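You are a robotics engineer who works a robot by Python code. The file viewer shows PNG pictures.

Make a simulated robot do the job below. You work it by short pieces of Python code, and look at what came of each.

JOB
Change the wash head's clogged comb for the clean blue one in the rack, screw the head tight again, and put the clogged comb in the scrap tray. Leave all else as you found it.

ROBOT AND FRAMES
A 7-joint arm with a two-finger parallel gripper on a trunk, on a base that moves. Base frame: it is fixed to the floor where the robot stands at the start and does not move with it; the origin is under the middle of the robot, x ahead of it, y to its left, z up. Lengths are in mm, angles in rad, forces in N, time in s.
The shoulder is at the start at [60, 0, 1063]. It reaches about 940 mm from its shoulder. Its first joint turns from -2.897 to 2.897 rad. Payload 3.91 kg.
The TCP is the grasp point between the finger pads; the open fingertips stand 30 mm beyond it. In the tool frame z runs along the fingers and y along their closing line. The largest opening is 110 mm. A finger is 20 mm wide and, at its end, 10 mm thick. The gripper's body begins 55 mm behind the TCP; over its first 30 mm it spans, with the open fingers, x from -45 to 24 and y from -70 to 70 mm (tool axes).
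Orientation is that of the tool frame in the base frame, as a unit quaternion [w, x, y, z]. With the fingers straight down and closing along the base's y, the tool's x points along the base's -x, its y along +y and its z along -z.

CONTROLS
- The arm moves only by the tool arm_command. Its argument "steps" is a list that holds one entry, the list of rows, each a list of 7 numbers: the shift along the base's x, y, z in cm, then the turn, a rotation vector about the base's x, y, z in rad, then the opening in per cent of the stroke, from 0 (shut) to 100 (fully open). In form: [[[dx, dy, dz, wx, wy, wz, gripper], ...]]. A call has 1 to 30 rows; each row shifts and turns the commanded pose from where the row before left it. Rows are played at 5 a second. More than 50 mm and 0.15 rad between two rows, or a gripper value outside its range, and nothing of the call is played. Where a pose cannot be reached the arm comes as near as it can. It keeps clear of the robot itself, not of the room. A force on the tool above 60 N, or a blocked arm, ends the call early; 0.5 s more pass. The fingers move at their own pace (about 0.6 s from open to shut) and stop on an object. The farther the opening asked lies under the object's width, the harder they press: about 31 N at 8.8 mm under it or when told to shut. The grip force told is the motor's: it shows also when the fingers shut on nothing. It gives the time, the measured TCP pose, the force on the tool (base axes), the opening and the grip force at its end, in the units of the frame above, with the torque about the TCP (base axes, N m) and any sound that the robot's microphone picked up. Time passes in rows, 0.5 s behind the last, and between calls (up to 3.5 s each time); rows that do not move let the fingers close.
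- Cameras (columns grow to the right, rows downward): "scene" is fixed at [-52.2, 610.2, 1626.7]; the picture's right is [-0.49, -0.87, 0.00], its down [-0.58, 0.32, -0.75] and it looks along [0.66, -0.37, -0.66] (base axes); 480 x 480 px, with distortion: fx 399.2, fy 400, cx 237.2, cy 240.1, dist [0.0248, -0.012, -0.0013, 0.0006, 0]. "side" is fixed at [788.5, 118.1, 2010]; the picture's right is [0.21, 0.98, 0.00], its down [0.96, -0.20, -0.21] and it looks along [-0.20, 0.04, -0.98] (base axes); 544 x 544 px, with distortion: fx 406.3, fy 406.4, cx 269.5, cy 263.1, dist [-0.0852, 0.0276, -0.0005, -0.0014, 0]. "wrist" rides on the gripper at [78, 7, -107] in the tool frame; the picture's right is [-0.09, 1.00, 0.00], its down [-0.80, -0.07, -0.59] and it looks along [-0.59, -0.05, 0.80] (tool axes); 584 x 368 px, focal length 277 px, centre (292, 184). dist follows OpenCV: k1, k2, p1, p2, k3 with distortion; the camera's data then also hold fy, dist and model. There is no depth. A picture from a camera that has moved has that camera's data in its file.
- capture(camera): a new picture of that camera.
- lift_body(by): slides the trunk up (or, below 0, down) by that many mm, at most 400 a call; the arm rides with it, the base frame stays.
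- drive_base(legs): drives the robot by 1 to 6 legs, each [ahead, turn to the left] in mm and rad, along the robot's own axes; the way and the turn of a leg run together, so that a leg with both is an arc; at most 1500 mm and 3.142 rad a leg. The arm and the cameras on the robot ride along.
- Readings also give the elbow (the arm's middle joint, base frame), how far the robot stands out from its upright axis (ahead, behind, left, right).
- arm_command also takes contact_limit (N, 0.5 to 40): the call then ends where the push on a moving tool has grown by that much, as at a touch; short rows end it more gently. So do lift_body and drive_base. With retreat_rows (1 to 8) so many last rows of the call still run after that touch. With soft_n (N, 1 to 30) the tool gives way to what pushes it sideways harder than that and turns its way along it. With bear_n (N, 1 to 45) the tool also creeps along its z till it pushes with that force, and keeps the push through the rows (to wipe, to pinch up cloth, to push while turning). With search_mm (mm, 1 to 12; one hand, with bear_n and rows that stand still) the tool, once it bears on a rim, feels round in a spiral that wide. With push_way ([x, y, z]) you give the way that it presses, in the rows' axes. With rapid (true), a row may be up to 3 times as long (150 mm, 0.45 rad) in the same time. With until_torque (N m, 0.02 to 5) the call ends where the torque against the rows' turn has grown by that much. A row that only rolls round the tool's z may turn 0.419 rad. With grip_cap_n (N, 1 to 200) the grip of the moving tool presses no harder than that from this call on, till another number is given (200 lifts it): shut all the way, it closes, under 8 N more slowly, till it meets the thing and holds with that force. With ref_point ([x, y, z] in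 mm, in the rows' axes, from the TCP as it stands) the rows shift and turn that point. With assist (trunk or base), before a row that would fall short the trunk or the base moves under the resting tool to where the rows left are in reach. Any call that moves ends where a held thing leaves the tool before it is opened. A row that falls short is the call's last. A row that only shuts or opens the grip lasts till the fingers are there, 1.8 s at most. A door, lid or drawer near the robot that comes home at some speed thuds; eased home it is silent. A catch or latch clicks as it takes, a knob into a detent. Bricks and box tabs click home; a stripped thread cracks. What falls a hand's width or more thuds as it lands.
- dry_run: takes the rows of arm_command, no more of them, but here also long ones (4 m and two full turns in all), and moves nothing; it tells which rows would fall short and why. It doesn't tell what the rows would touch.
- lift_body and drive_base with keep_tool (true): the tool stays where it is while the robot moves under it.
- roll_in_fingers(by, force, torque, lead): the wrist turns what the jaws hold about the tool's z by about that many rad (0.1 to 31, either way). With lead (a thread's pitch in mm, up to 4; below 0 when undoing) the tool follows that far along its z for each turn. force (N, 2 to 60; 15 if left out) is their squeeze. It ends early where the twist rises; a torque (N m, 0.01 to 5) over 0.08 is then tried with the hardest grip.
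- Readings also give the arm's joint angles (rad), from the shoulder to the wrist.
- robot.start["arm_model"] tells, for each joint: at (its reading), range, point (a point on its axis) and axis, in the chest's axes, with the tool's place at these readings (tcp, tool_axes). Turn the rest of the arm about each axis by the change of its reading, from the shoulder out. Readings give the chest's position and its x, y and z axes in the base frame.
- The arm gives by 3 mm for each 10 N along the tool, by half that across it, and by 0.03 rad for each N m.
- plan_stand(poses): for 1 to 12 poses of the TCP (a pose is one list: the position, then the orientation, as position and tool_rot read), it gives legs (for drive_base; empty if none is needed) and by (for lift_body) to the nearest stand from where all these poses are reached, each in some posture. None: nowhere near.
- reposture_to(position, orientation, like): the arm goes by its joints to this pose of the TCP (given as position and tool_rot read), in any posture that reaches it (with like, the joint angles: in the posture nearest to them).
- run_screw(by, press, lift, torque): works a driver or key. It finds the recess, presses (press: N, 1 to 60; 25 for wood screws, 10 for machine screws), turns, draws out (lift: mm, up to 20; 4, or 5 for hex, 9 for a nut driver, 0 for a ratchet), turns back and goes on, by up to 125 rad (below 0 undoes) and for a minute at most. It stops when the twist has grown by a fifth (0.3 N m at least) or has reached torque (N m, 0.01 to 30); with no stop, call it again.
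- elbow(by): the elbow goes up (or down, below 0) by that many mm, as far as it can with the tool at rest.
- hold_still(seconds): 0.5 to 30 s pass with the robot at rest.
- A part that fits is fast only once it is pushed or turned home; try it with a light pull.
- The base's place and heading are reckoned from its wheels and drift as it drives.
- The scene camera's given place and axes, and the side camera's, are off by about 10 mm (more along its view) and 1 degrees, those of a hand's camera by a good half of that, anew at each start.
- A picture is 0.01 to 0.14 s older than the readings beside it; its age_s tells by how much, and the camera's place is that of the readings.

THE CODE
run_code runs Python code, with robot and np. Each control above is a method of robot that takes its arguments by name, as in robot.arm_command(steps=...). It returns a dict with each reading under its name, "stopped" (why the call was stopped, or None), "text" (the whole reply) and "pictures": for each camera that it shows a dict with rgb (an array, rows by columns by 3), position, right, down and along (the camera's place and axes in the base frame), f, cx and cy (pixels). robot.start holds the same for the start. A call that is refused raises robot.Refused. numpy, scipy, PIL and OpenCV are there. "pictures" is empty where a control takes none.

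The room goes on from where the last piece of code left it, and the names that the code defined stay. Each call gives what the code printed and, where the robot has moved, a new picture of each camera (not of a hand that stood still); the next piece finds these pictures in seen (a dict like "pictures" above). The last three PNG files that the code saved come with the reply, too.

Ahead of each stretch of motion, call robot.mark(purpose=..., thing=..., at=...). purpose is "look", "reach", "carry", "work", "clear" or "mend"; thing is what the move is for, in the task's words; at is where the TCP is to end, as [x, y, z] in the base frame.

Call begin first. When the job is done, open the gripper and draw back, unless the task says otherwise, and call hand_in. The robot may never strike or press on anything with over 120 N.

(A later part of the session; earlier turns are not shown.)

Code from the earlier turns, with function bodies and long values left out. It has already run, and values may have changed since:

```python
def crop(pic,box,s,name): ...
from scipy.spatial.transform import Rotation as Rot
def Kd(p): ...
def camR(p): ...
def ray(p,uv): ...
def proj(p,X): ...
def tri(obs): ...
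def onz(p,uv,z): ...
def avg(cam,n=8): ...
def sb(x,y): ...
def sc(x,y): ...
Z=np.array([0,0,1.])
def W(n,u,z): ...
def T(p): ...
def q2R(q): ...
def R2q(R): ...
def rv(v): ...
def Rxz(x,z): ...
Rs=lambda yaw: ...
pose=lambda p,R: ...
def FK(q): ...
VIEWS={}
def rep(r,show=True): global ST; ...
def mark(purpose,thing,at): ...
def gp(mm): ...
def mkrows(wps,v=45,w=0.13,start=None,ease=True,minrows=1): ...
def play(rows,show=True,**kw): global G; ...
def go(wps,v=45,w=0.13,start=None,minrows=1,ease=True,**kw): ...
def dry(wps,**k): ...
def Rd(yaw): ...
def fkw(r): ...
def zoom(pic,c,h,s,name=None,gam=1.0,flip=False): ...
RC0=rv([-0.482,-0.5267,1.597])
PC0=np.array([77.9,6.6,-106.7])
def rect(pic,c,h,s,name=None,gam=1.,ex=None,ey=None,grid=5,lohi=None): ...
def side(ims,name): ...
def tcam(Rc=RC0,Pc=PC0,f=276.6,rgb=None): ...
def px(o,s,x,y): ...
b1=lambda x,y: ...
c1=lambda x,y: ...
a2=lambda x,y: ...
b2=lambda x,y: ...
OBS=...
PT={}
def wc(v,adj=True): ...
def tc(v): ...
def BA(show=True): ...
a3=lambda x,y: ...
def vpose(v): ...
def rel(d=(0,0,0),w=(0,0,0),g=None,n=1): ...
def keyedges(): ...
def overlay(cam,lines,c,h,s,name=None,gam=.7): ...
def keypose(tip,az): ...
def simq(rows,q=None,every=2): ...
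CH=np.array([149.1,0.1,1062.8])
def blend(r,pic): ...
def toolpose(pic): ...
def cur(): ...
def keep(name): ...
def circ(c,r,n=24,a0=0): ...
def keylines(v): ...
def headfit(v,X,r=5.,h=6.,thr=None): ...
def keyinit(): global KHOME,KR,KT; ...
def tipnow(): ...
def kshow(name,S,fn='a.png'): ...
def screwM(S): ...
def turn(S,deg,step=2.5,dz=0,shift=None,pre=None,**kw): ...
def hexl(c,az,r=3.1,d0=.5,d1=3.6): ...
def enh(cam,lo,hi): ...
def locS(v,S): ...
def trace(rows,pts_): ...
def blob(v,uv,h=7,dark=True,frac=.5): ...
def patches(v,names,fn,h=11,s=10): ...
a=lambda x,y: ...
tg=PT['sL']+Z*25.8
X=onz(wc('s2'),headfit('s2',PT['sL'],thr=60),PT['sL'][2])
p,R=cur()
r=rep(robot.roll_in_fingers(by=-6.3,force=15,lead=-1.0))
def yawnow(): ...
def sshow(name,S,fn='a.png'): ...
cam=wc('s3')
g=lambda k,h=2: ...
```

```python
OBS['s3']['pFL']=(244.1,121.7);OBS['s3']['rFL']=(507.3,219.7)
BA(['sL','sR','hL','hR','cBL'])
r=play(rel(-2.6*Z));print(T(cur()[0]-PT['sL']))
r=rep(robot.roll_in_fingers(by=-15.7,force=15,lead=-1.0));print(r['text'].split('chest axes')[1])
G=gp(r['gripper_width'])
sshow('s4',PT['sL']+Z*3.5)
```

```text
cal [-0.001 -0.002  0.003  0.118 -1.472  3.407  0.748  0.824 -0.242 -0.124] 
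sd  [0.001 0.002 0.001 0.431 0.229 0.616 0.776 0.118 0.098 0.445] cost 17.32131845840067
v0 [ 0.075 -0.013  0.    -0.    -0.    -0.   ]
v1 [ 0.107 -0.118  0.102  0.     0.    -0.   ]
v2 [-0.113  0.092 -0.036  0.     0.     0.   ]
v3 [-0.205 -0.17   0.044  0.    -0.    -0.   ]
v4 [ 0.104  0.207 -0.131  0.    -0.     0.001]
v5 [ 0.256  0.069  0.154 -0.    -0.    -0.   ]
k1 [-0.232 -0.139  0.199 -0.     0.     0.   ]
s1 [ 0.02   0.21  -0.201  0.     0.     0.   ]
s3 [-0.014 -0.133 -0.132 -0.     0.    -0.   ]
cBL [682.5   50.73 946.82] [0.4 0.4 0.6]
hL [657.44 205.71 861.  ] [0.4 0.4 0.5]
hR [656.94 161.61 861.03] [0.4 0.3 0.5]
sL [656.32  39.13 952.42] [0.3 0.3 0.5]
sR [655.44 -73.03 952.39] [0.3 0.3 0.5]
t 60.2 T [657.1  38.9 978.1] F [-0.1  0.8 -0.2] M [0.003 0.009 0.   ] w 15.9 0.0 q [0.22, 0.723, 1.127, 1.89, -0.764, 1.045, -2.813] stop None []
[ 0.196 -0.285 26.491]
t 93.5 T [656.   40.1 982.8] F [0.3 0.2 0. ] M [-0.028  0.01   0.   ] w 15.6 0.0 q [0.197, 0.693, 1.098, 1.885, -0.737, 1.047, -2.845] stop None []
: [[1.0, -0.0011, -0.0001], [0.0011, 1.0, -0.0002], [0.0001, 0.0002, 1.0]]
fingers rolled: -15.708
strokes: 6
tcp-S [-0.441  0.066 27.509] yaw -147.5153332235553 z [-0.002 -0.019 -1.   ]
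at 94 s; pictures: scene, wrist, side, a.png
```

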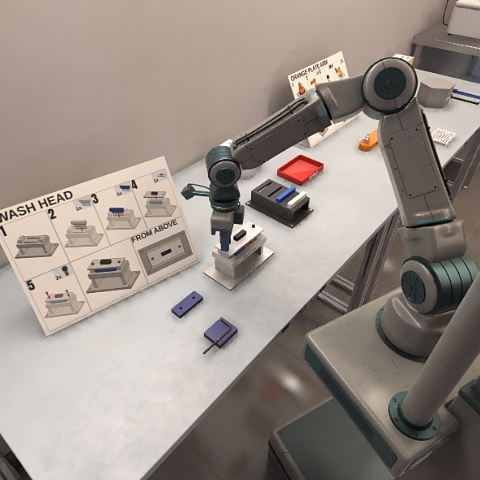

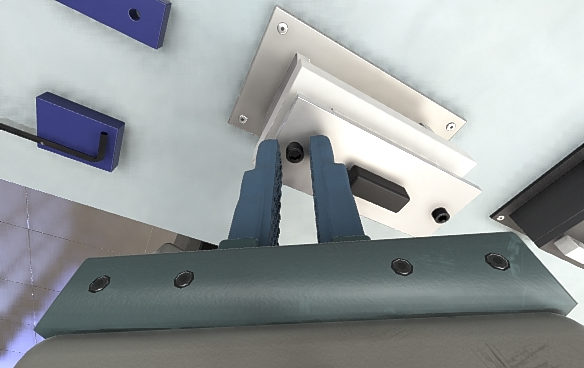

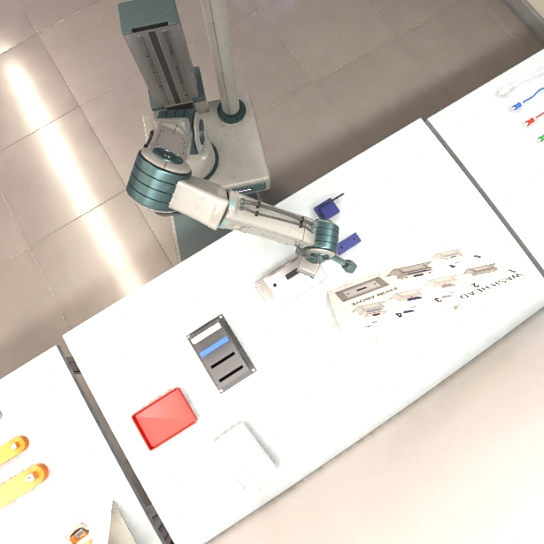

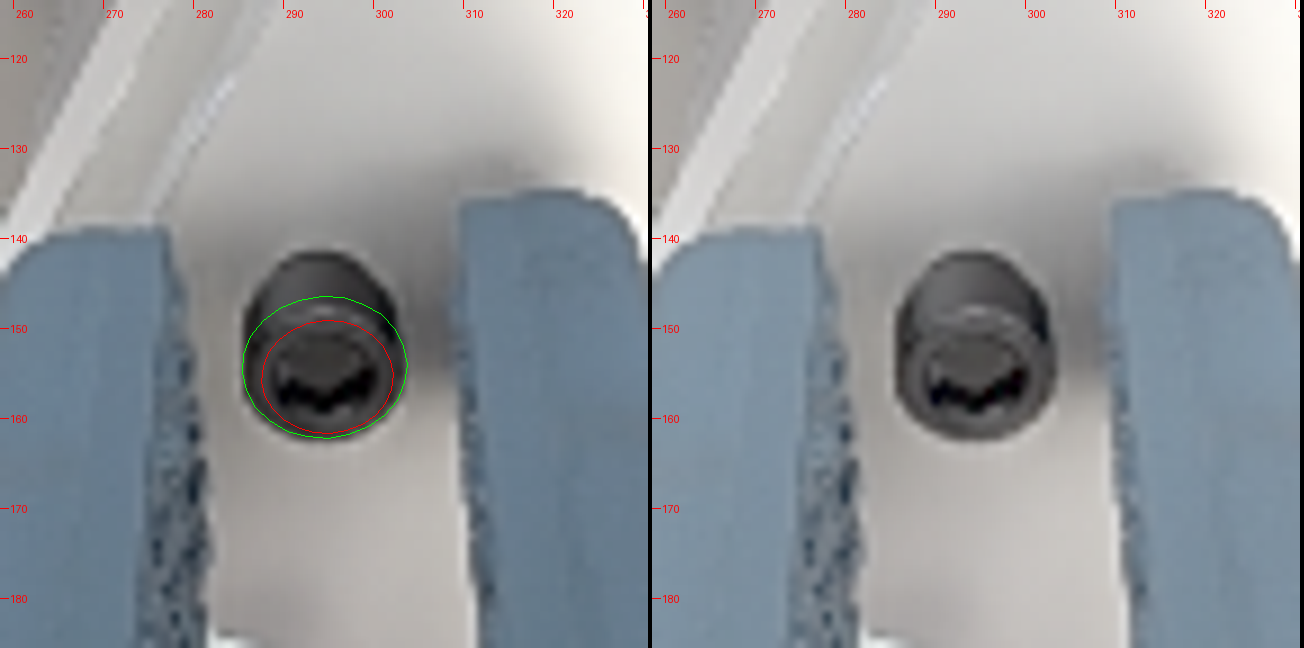

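```python
r=go([(PT['sL']+Z*(3.6+24),Rd(yawnow()),None)],minrows=2);print(T(cur()[0]-PT['sL']),T(cur()[1][:,2]))
r=rep(robot.roll_in_fingers(by=-31,force=15,lead=-1.0));print(r['text'].split('chest axes')[1])
G=gp(r['gripper_width'])
sshow('s5',PT['sL']+Z*(3.6-r.get('fingers rolled',0)/6.283))
```

```text
t 94.2 T [656.3  39.3 979.7] F [-0.1 -0.1  0.2] M [-0.006  0.013 -0.03 ] w 15.6 0.0 q [0.206, 0.7, 1.101, 1.89, -0.735, 1.03, -2.85] stop None []
[-0.198  0.103 28.073] [-0.001 -0.001 -1.   ]
t 104.7 T [656.4  39.3 984.5] F [0.2 0.6 1. ] M [-0.025  0.02  -0.02 ] w 8.8 20.7 q [0.264, 0.773, 1.22, 1.881, -0.824, 1.108, -2.957] stop it has come off its thread and is still held []
: [[1.0, -0.0011, -0.0001], [0.0011, 1.0, -0.0001], [0.0001, 0.0001, 1.0]]
fingers rolled: -3.316
strokes: 2
stopped: it has come off its thread and is still held
tcp-S [ 0.772 -0.084 30.118] yaw -137.4720822101854 z [-0.    -0.002 -1.   ]
at 105 s; pictures: scene, wrist, side, a.png
```

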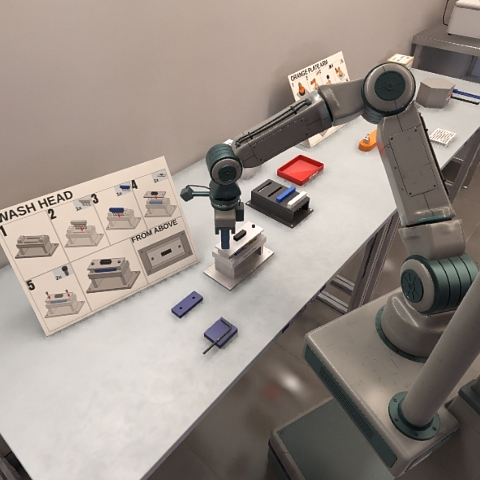

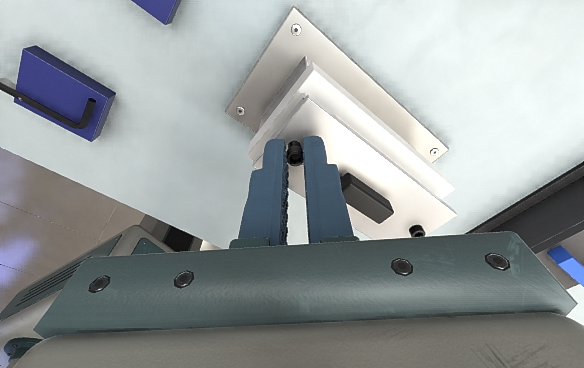

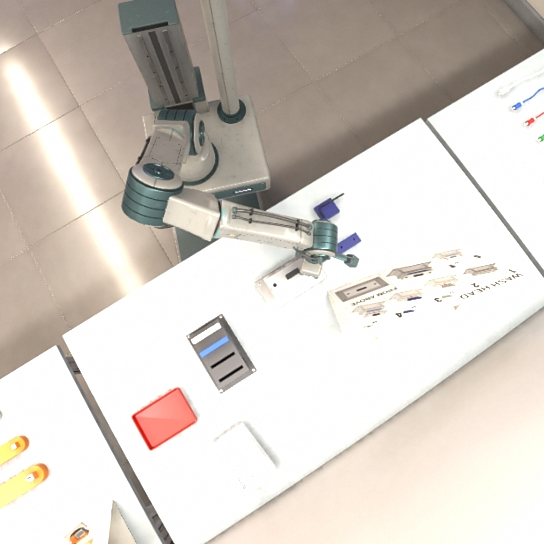

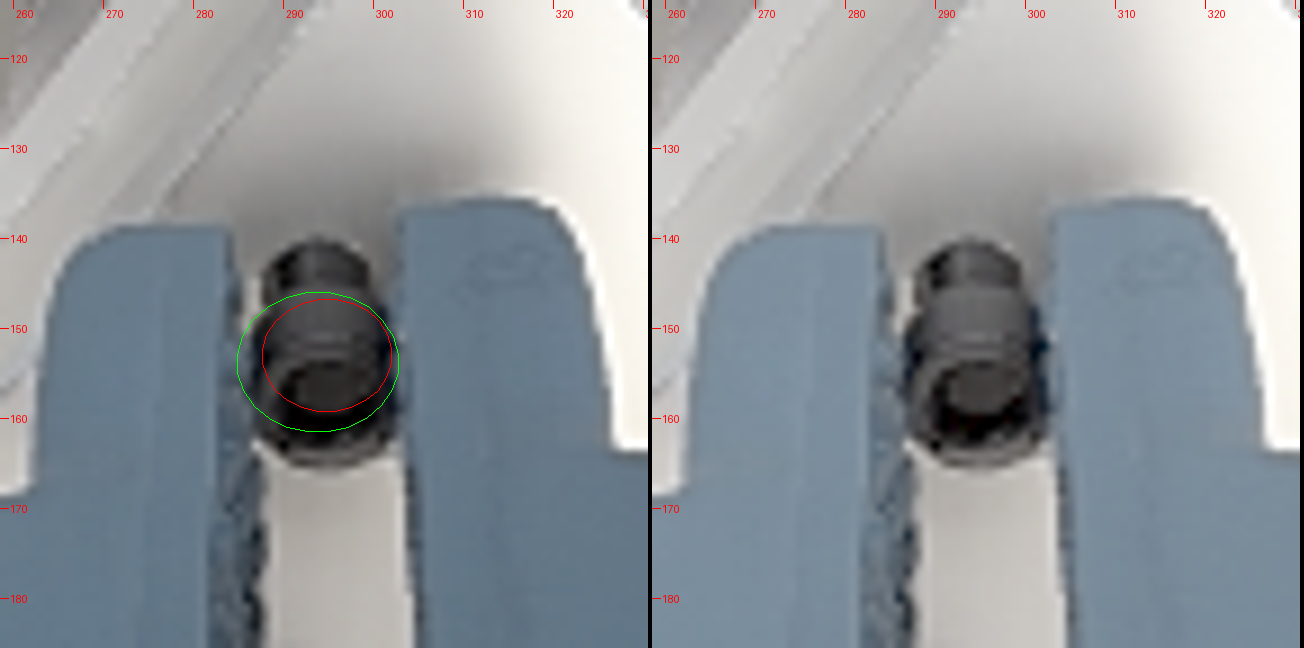

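```python
G=0.
p0,R0=cur();SLfree=p0.copy()
tg=PT['hL']+Z*52
mark('carry','left screw to the screw rest',PT['hL']+Z*31)
y0=yawnow()%360
r=go([(p0+Z*14,R0,0)],v=7)
keep('s6')
r=go([(W(657,75,1003),Rd(y0-45),0),(W(657,185,975),Rd(y0-125),0),(tg,Rd(70),0)])
sshow('s7',PT['hL'])
side([zoom(wc('s6'),(295,140),36,9,gam=.55),zoom(wc('s7'),(295,140),36,9,gam=.55)],'b.png')
sc_=robot.capture(camera='scene')['pictures']['scene'];zoom(sc_,(185,290),30,12,'c.png')
```

```text
t 105.5 T [656.1  38.7 999.5] F [-1.3 -0.5  0. ] M [ 0.015 -0.016  0.02 ] w 8.8 21.2 q [0.3, 0.799, 1.299, 1.871, -0.848, 1.173, -2.936] stop None []
t 110.3 T [658.9 205.9 910.8] F [ 0.  -0.9 -0.2] M [-0.04   0.036  0.02 ] w 8.8 21.0 q [-0.504, 0.745, 0.562, 1.682, -0.494, 0.862, -0.305] stop None []
tcp-S [ 1.46   0.316 51.295] yaw 70.15030480771081 z [-0.004 -0.001 -1.   ]
c.png origin 155 260 scale 12
at 110 s; pictures: scene, wrist, side, a.png, b.png, c.png
```

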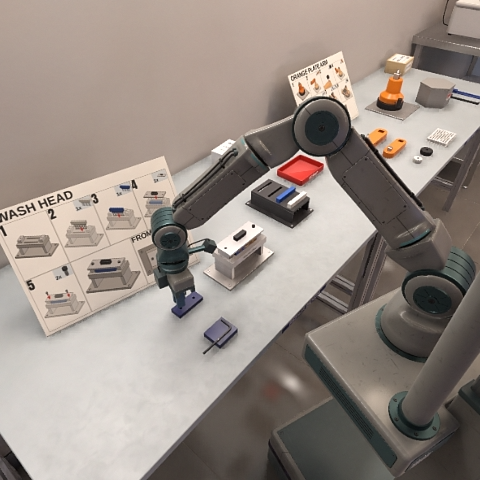

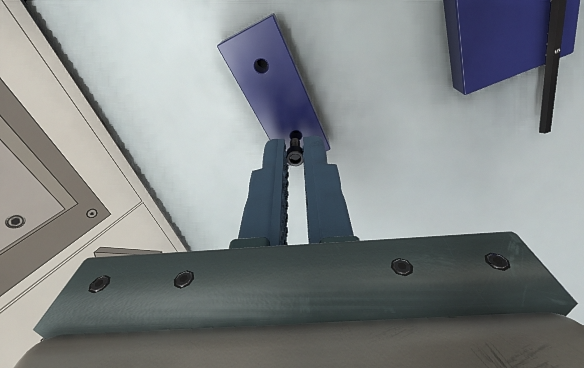

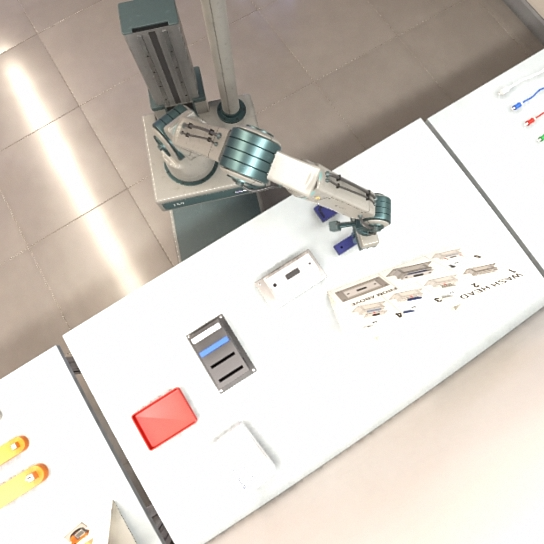

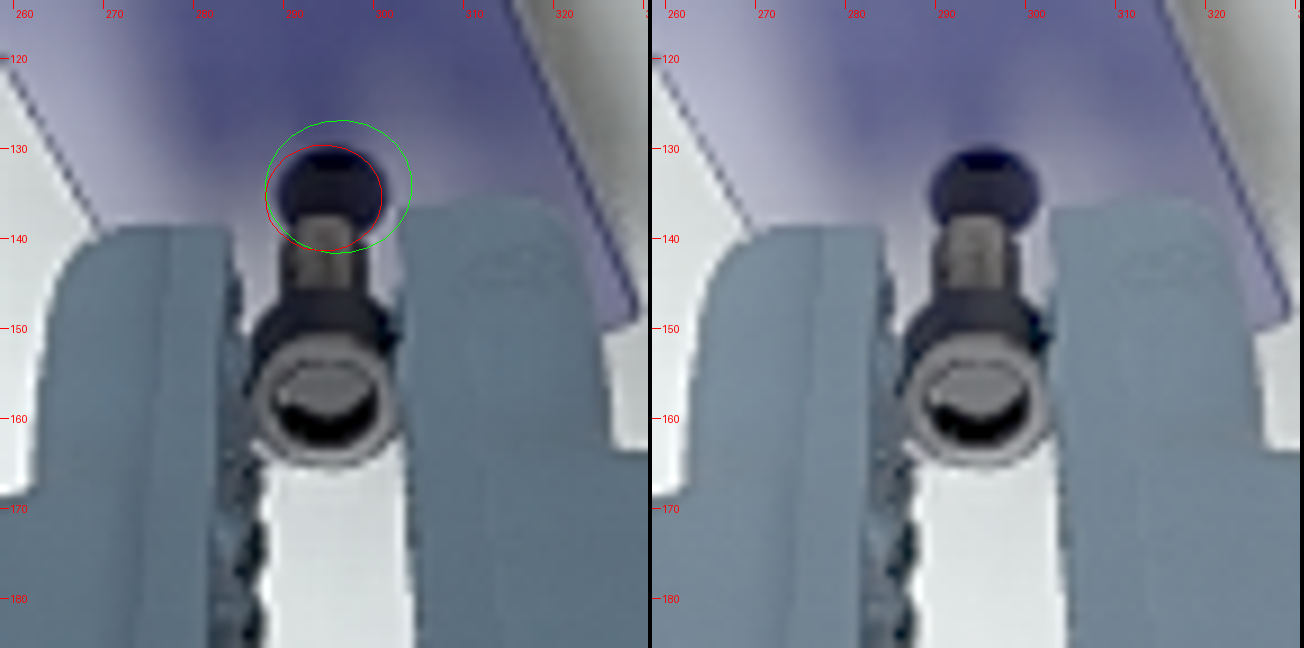

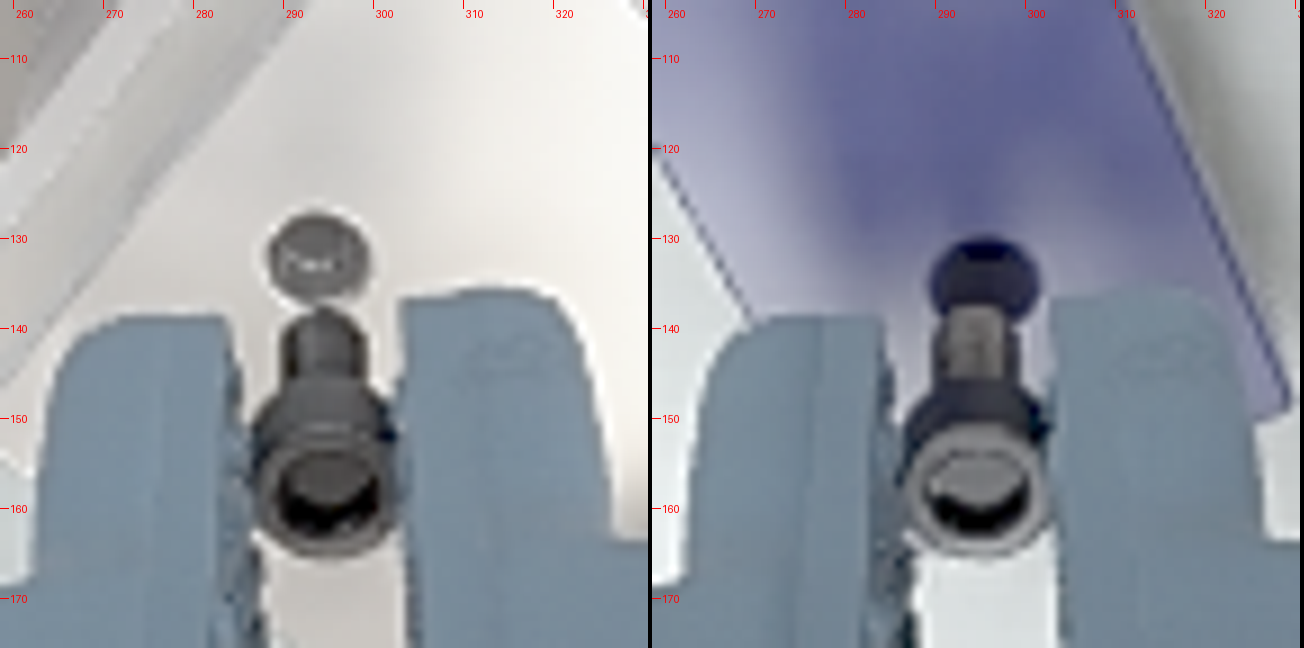

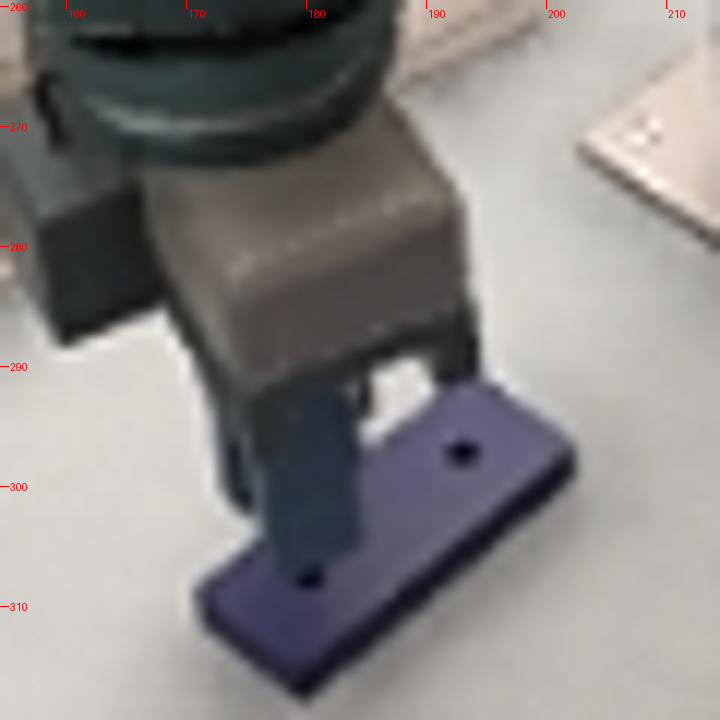

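```python
p,R=cur();H=onz(wc('s7'),(295.5,134.8),PT['hL'][2]);print(T(H),T(onz(wc('s7'),blob('s7',(261,66),11),PT['hL'][2])))
tip=p+R@np.array([0,0,38]);e=T(H-tip);print(e)
r=play(rel(W(e[0]*.7,e[1]*.7,e[2]+2),n=3)+rel(-8.5*Z,n=5),contact_limit=3)
sshow('s8',PT['hL'])
```

```text
[657.92  205.776 861.   ] [657.811 161.355 861.   ]
[ -0.845  -0.224 -13.295]
t 112.6 T [657.8 206.1 892.4] F [ 0.1 -0.4  0.9] M [ 0.009 -0.003 -0.01 ] w 8.8 21.3 q [-0.517, 0.771, 0.545, 1.691, -0.511, 0.827, -0.293] stop stopped in row 8: the force on the tool changed by as much as was asked; the commanded pose now lies on the row's line, as far along as the tool got []
time_s: 112.6
position: [544.7, 422.5, 892.4]
tool_rot: [0.002, 0.712, -0.703, 0.0]
ft_force: [0.2, -0.3, 0.9]
wrist_torque: [0.01, 0.0, -0.01]
gripper_width: 8.8
grasp_force: 21.3
joint angles: [-0.517, 0.771, 0.545, 1.691, -0.511, 0.827, -0.293]
elbow: [450.3, 160.2, 1312.8]
joints allow a turn about the tool's z of: [4.538, -3.142]
trunk travel left (down, up): [-507.0, 103.0]
robot x, y, heading: [152.8, -1.9, -0.002]
stands out: [452.0, 250.0, 478.0, 258.0]
chest position: [149.0, 0.2, 1061.7]
chest axes: [[1.0, -0.0011, 0.0], [0.0011, 1.0, -0.0002], [0.0, 0.0002, 1.0]]
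stopped in row 8: the force on the tool changed by as much as was asked; the commanded pose now lies on the row's line, as far along as the tool got
tcp-S [ 0.484  1.037 33.334] yaw 70.28179294288044 z [-0.003 -0.001 -1.   ]
at 113 s; pictures: scene, wrist, side, a.png
```

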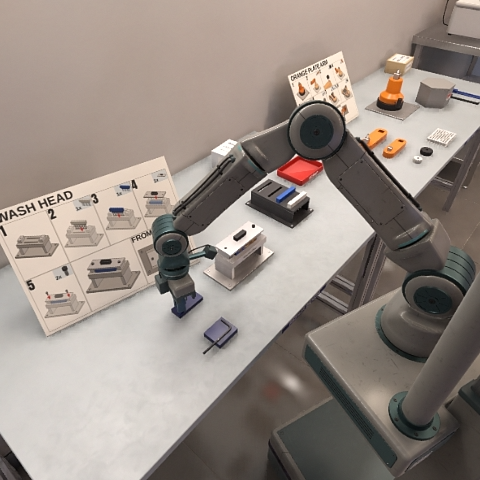

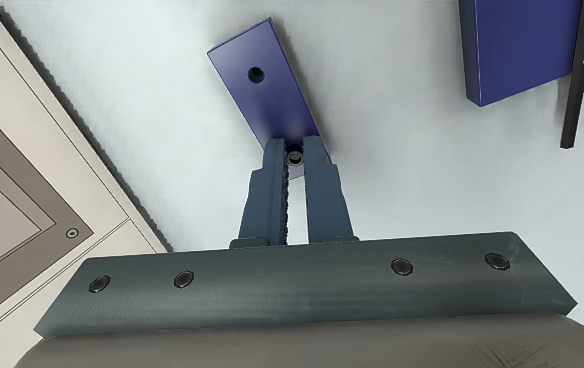

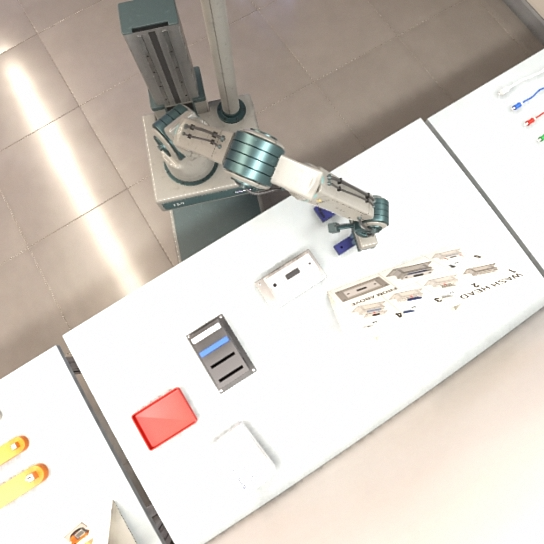

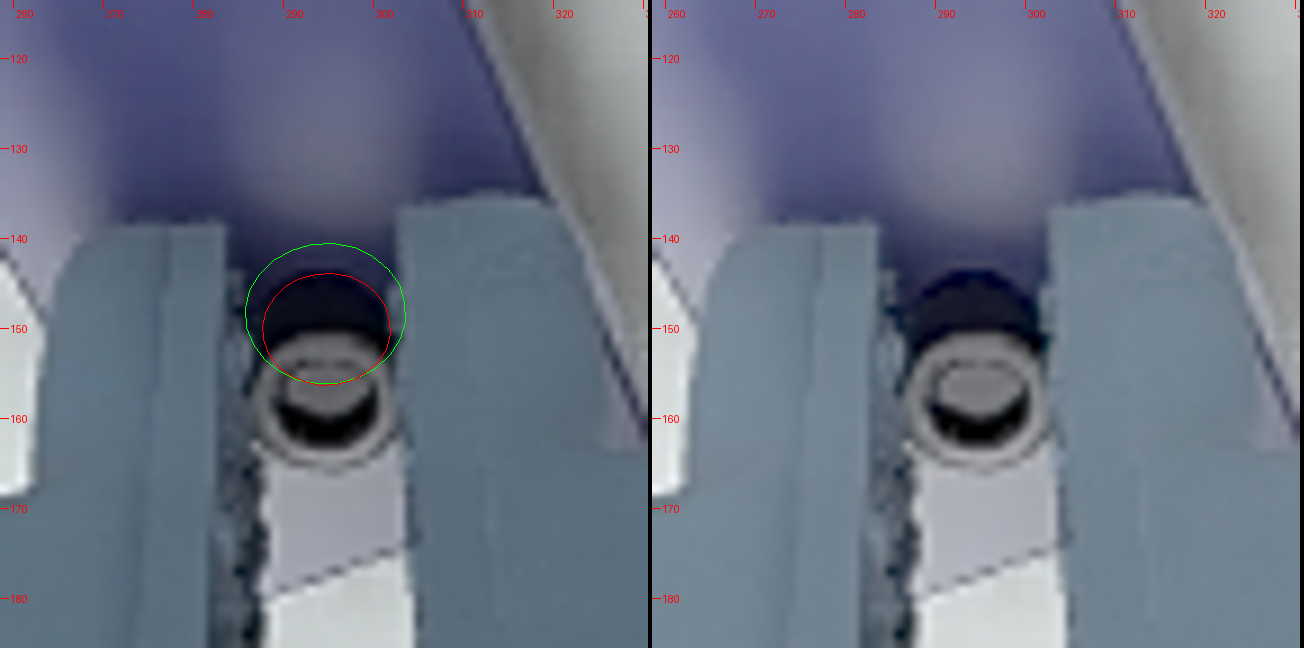

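```python
def blend(r,pic):
    ch=CH.copy();ch[2]=.6*r['chest position'][2]+.4*(555-r['trunk travel left (down, up)'][0])-.2
    pf,Rf,_=FK(r['joint angles']);Rf=rv([0,0,-0.0011])@Rf;pf=rv([0,0,-0.0011])@pf+ch+[0,.45,0]
    R=camR(pic)@RC0.T;pc=np.array(pic['position'])-R@PC0
    return .66*pf+.17*pc+.17*np.array(r['position']), Rot.from_matrix([Rf,R,q2R(r['tool_rot'])]).mean([.4,.4,.2]).as_matrix()
PARKL=cur();print(T(PARKL[0]))
mark('clear','left screw',PARKL[0]+Z*25)
r=play(rel(g=gp(19))+rel(8*Z,g=gp(19))+rel(17*Z,g=gp(19)))
keep('s9')
tg=PT['sR']+Z*38
mark('reach','right screw',PT['sR']+Z*25.5)
r=go([(W(657,175,985),Rd(58),gp(19)),(W(656,90,1012),Rd(45),gp(19)),(W(655.5,-58,1008),Rd(22),gp(19)),(tg,Rd(20),gp(19))])
sshow('s10',PT['sR'])
zoom(wc('s9'),(295,130),40,9,'b.png',gam=.55)
```

```text
[657.926 206.752 893.555]
t 113.9 T [658.  205.8 918. ] F [-0.2 -0.5 -0.3] M [-0.001  0.054 -0.01 ] w 18.6 0.0 q [-0.503, 0.731, 0.564, 1.684, -0.483, 0.871, -0.305] stop None []
t 116.2 T [654.4 -72.4 989.3] F [-0.3  0.7  0.4] M [-0.001 -0.032 -0.02 ] w 18.6 0.1 q [-0.045, 0.396, 0.382, 1.934, -0.19, 0.85, -0.18] stop None []
tcp-S [-1.329  1.298 37.414] yaw 20.076974976399963 z [-0.004  0.002 -1.   ]
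b.png origin 255 90 scale 9
at 116 s; pictures: scene, wrist, side, a.png, b.png
```

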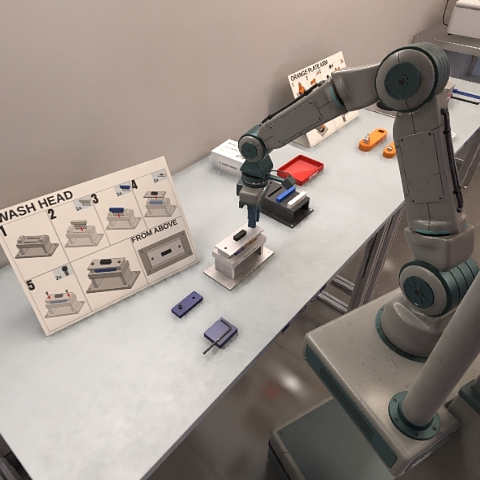

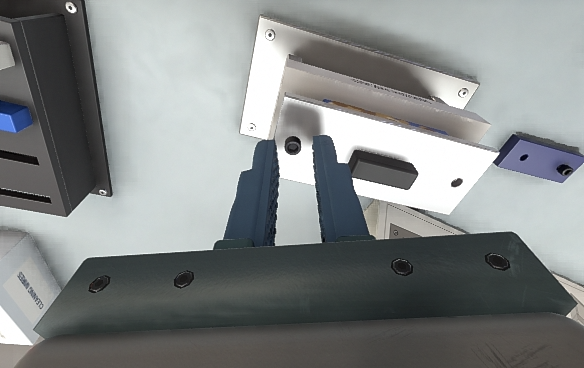

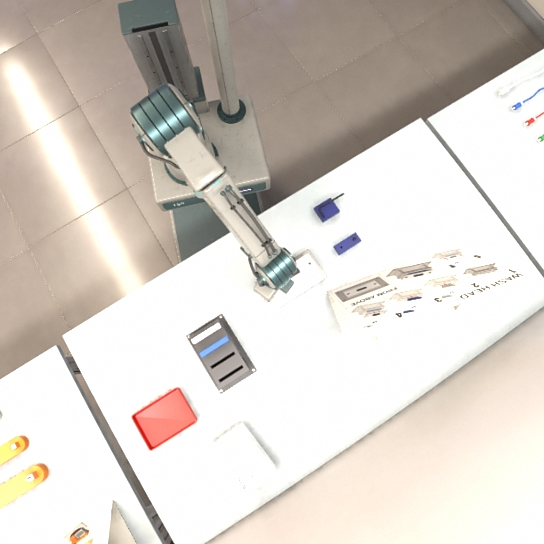

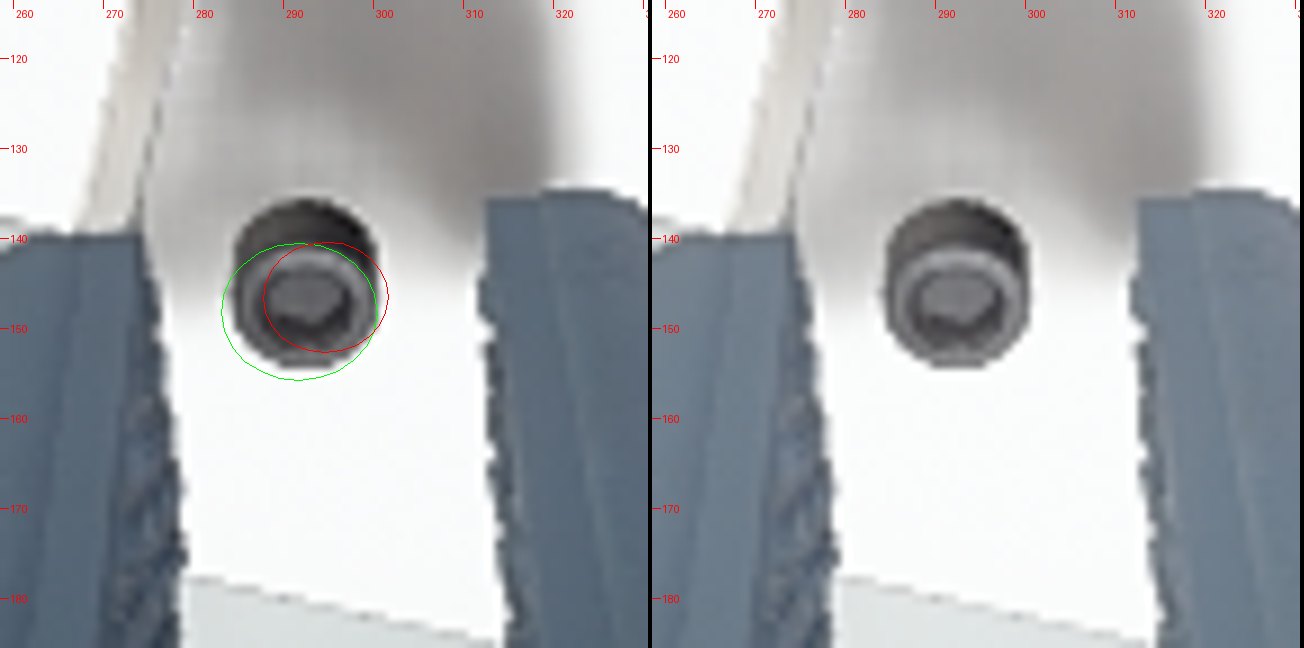

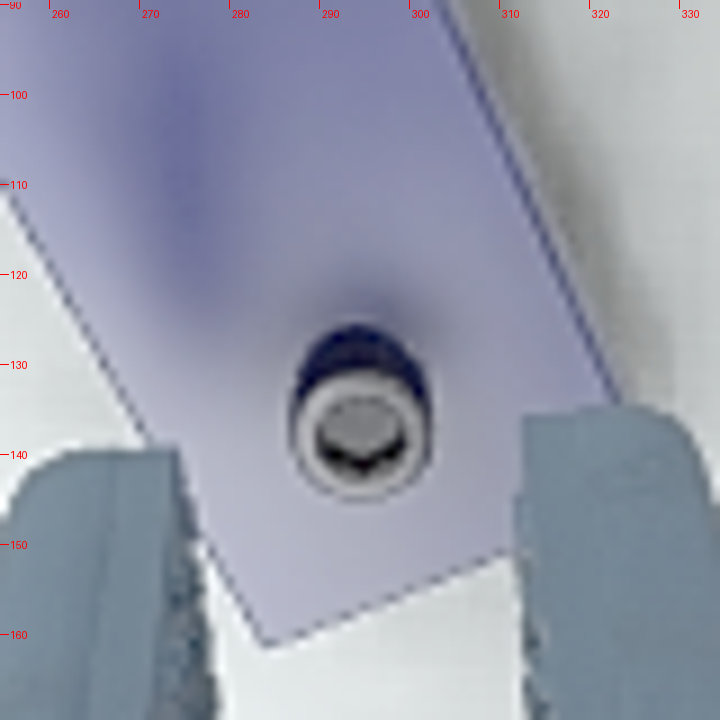

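```python
S=onz(wc('s10'),(292.5,147.5),PT['sR'][2]);print(T(S))
p,R=cur();tg=S+Z*25.4;tg[:2]=p[:2]+.8*(tg-p)[:2]
r=go([(tg,Rd(20),gp(19))],v=5,contact_limit=4)
sshow('s11',PT['sR'],'b.png')
p,R=cur();X=onz(wc('s11'),headfit('s11',PT['sR'],thr=60),PT['sR'][2]);o=R.T@(X-p);print(o)
if np.hypot(o[0],o[1])<1.0 and o[2]<26.3:
    mark('work','right screw',tg)
    r=rep(robot.roll_in_fingers(by=-31,force=15,lead=-1.0));print(r['text'].split('chest axes')[1])
    G=gp(r['gripper_width']) if r['grasp_force']<5 else 0.
    sshow('s12',PT['sR']+Z*(-r.get('fingers rolled',0)/6.283))
```

```text
[654.84  -72.734 952.393]
t 117.4 T [656.5 -73.2 977.7] F [0.7 0.6 0.3] M [0.005 0.041 0.01 ] w 18.6 0.1 q [-0.056, 0.415, 0.37, 1.943, -0.211, 0.817, -0.166] stop None []
tcp-S [ 0.54  -0.144 25.977] yaw 20.14480925919961 z [ 0.003 -0.007 -1.   ]
s11 shift [-0.112 -0.681] size 0.942
[ 0.912  0.489 25.973]
at 117 s; pictures: scene, wrist, side, b.png
```

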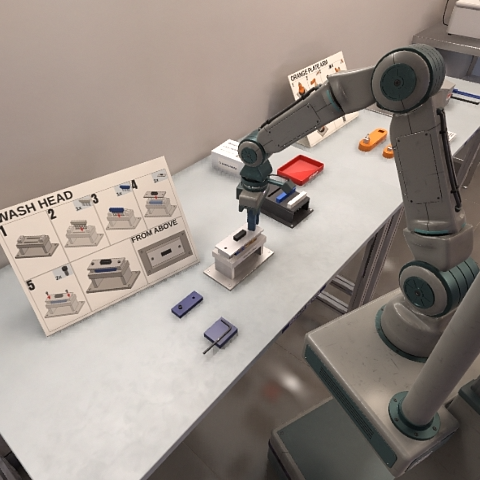

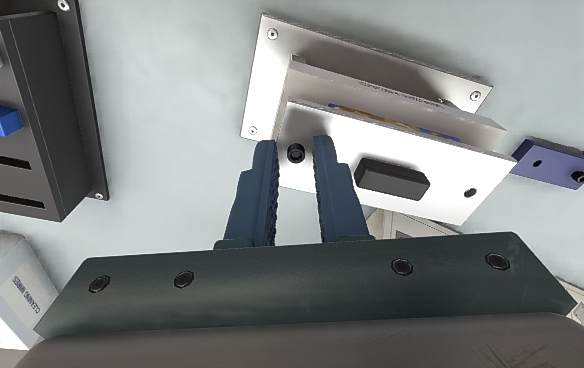

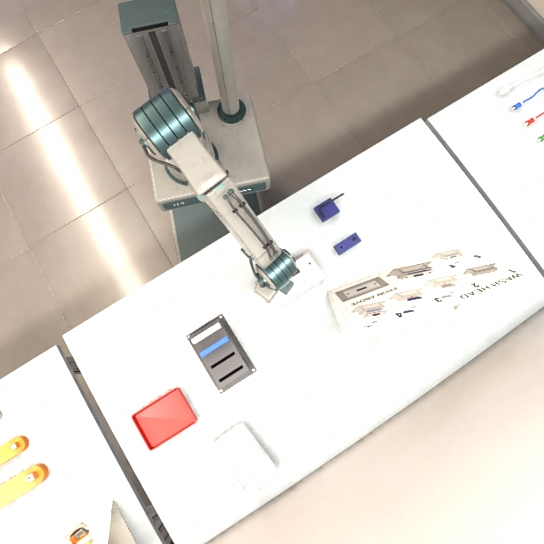

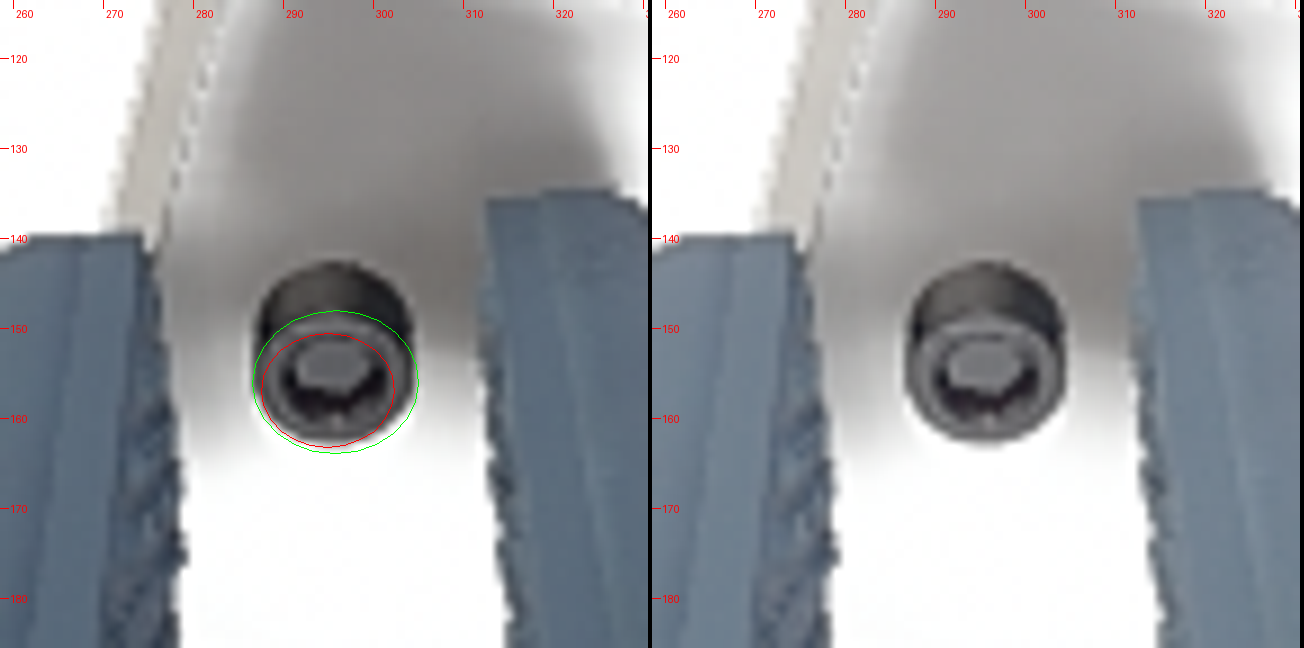

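```python
mark('work','right screw',tg)
p,R=cur();r=play(rel(R@np.array([.5,.3,.5])))
r=rep(robot.roll_in_fingers(by=-31,force=15,lead=-1.0));print(r['text'].split('chest axes')[1])
G=gp(r['gripper_width']) if r['grasp_force']<5 else 0.
sshow('s12',PT['sR']+Z*(-r.get('fingers rolled',0)/6.283))
```

```text
t 117.7 T [656.1 -73.  977.3] F [ 0.5  0.3 -0.1] M [-0.034  0.023  0.01 ] w 18.6 0.0 q [-0.056, 0.415, 0.37, 1.944, -0.211, 0.815, -0.166] stop None []
t 167.3 T [654.9 -73.6 988.1] F [-1.1  0.3 -0.6] M [ 0.019 -0.007 -0.03 ] w 8.7 19.4 q [0.552, 0.77, 1.272, 1.944, -0.859, 1.103, -2.957] stop it has come off its thread and is still held []
: [[1.0, -0.0011, -0.0001], [0.0011, 1.0, 0.0], [0.0001, 0.0, 1.0]]
fingers rolled: -25.307
strokes: 9
stopped: it has come off its thread and is still held
tcp-S [-0.731 -1.177 29.835] yaw -148.4977226965693 z [ 0.009 -0.011 -1.   ]
at 167 s; pictures: scene, wrist, side, a.png
```

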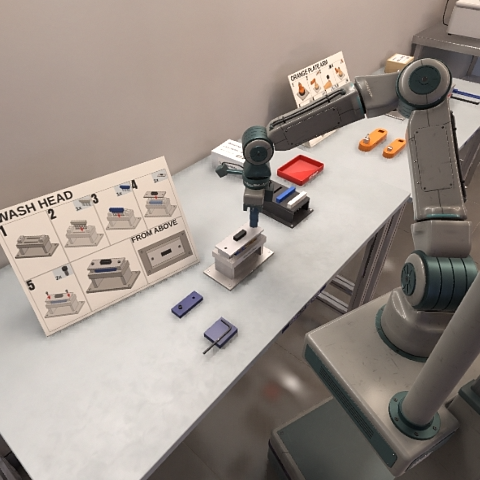

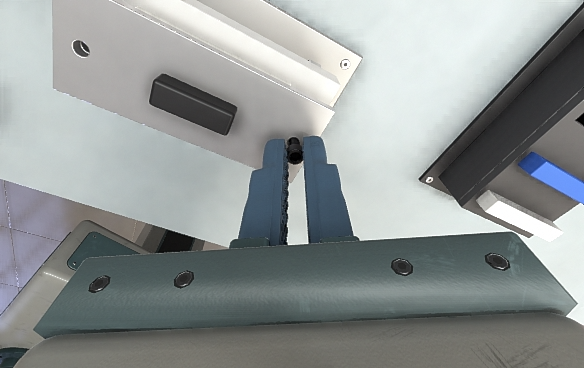

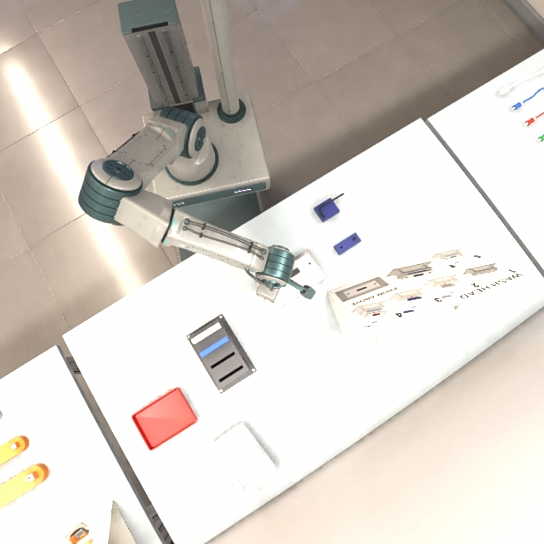

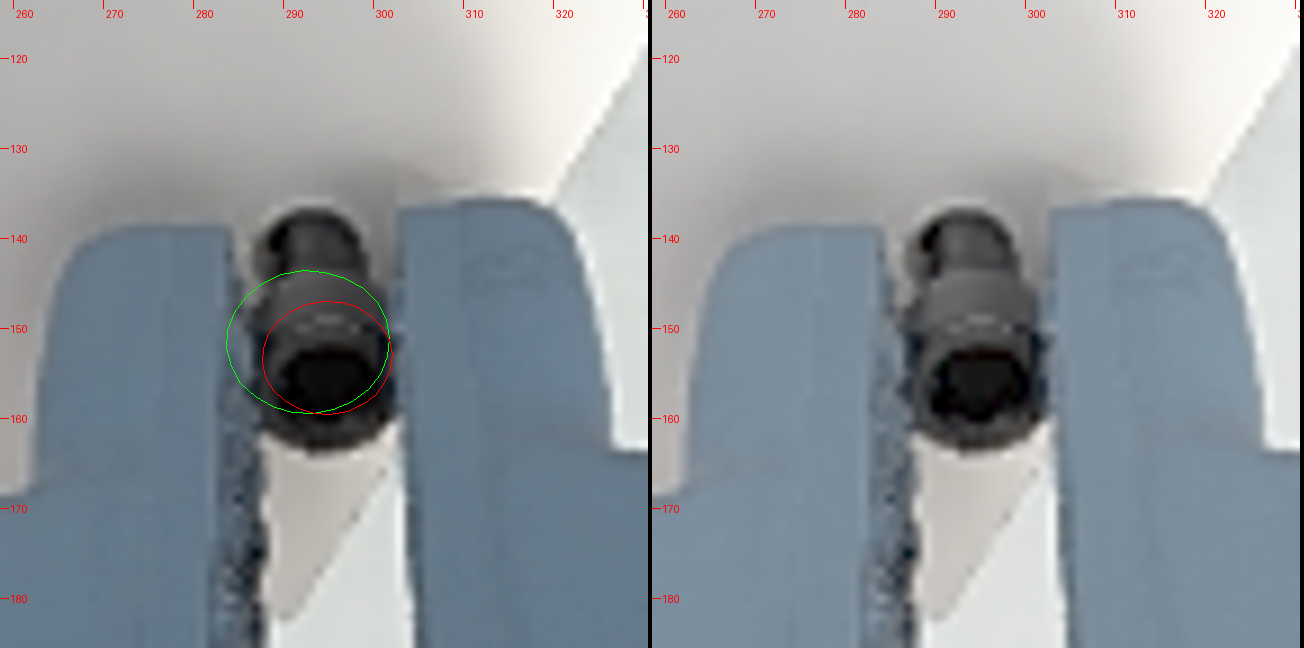

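```python
p0,R0=cur();y0=yawnow()%360
tg=PT['hR']+W(.5,0,52)
mark('carry','right screw to the screw rest',PT['hR']+Z*34)
r=go([(p0+Z*15,R0,0)],v=7)
keep('s13')
r=go([(W(655,-50,1020),Rd(y0-20),0),(W(656,60,1018),Rd(y0-80),0),(W(657,148,985),Rd(80),0),(tg,Rd(70),0)])
sshow('s14',PT['hR'])
crop(VIEWS['s13']['pic'],(0,0,584,368),2,'b.png')
```

```text
t 168.4 T [ 653.3  -72.6 1002.1] F [-0.   0.4 -0.4] M [-0.032  0.001 -0.01 ] w 8.7 19.4 q [0.583, 0.799, 1.349, 1.929, -0.88, 1.171, -2.936] stop None []
t 173.0 T [658.4 160.4 912.8] F [ 0.   0.  -0.2] M [ 0.029  0.021 -0.01 ] w 8.7 19.8 q [-0.363, 0.716, 0.634, 1.775, -0.555, 0.833, -0.321] stop None []
tcp-S [ 1.468 -1.054 51.542] yaw 70.32526695882277 z [ 0.003 -0.    -1.   ]
at 173 s; pictures: scene, wrist, side, a.png, b.png
```

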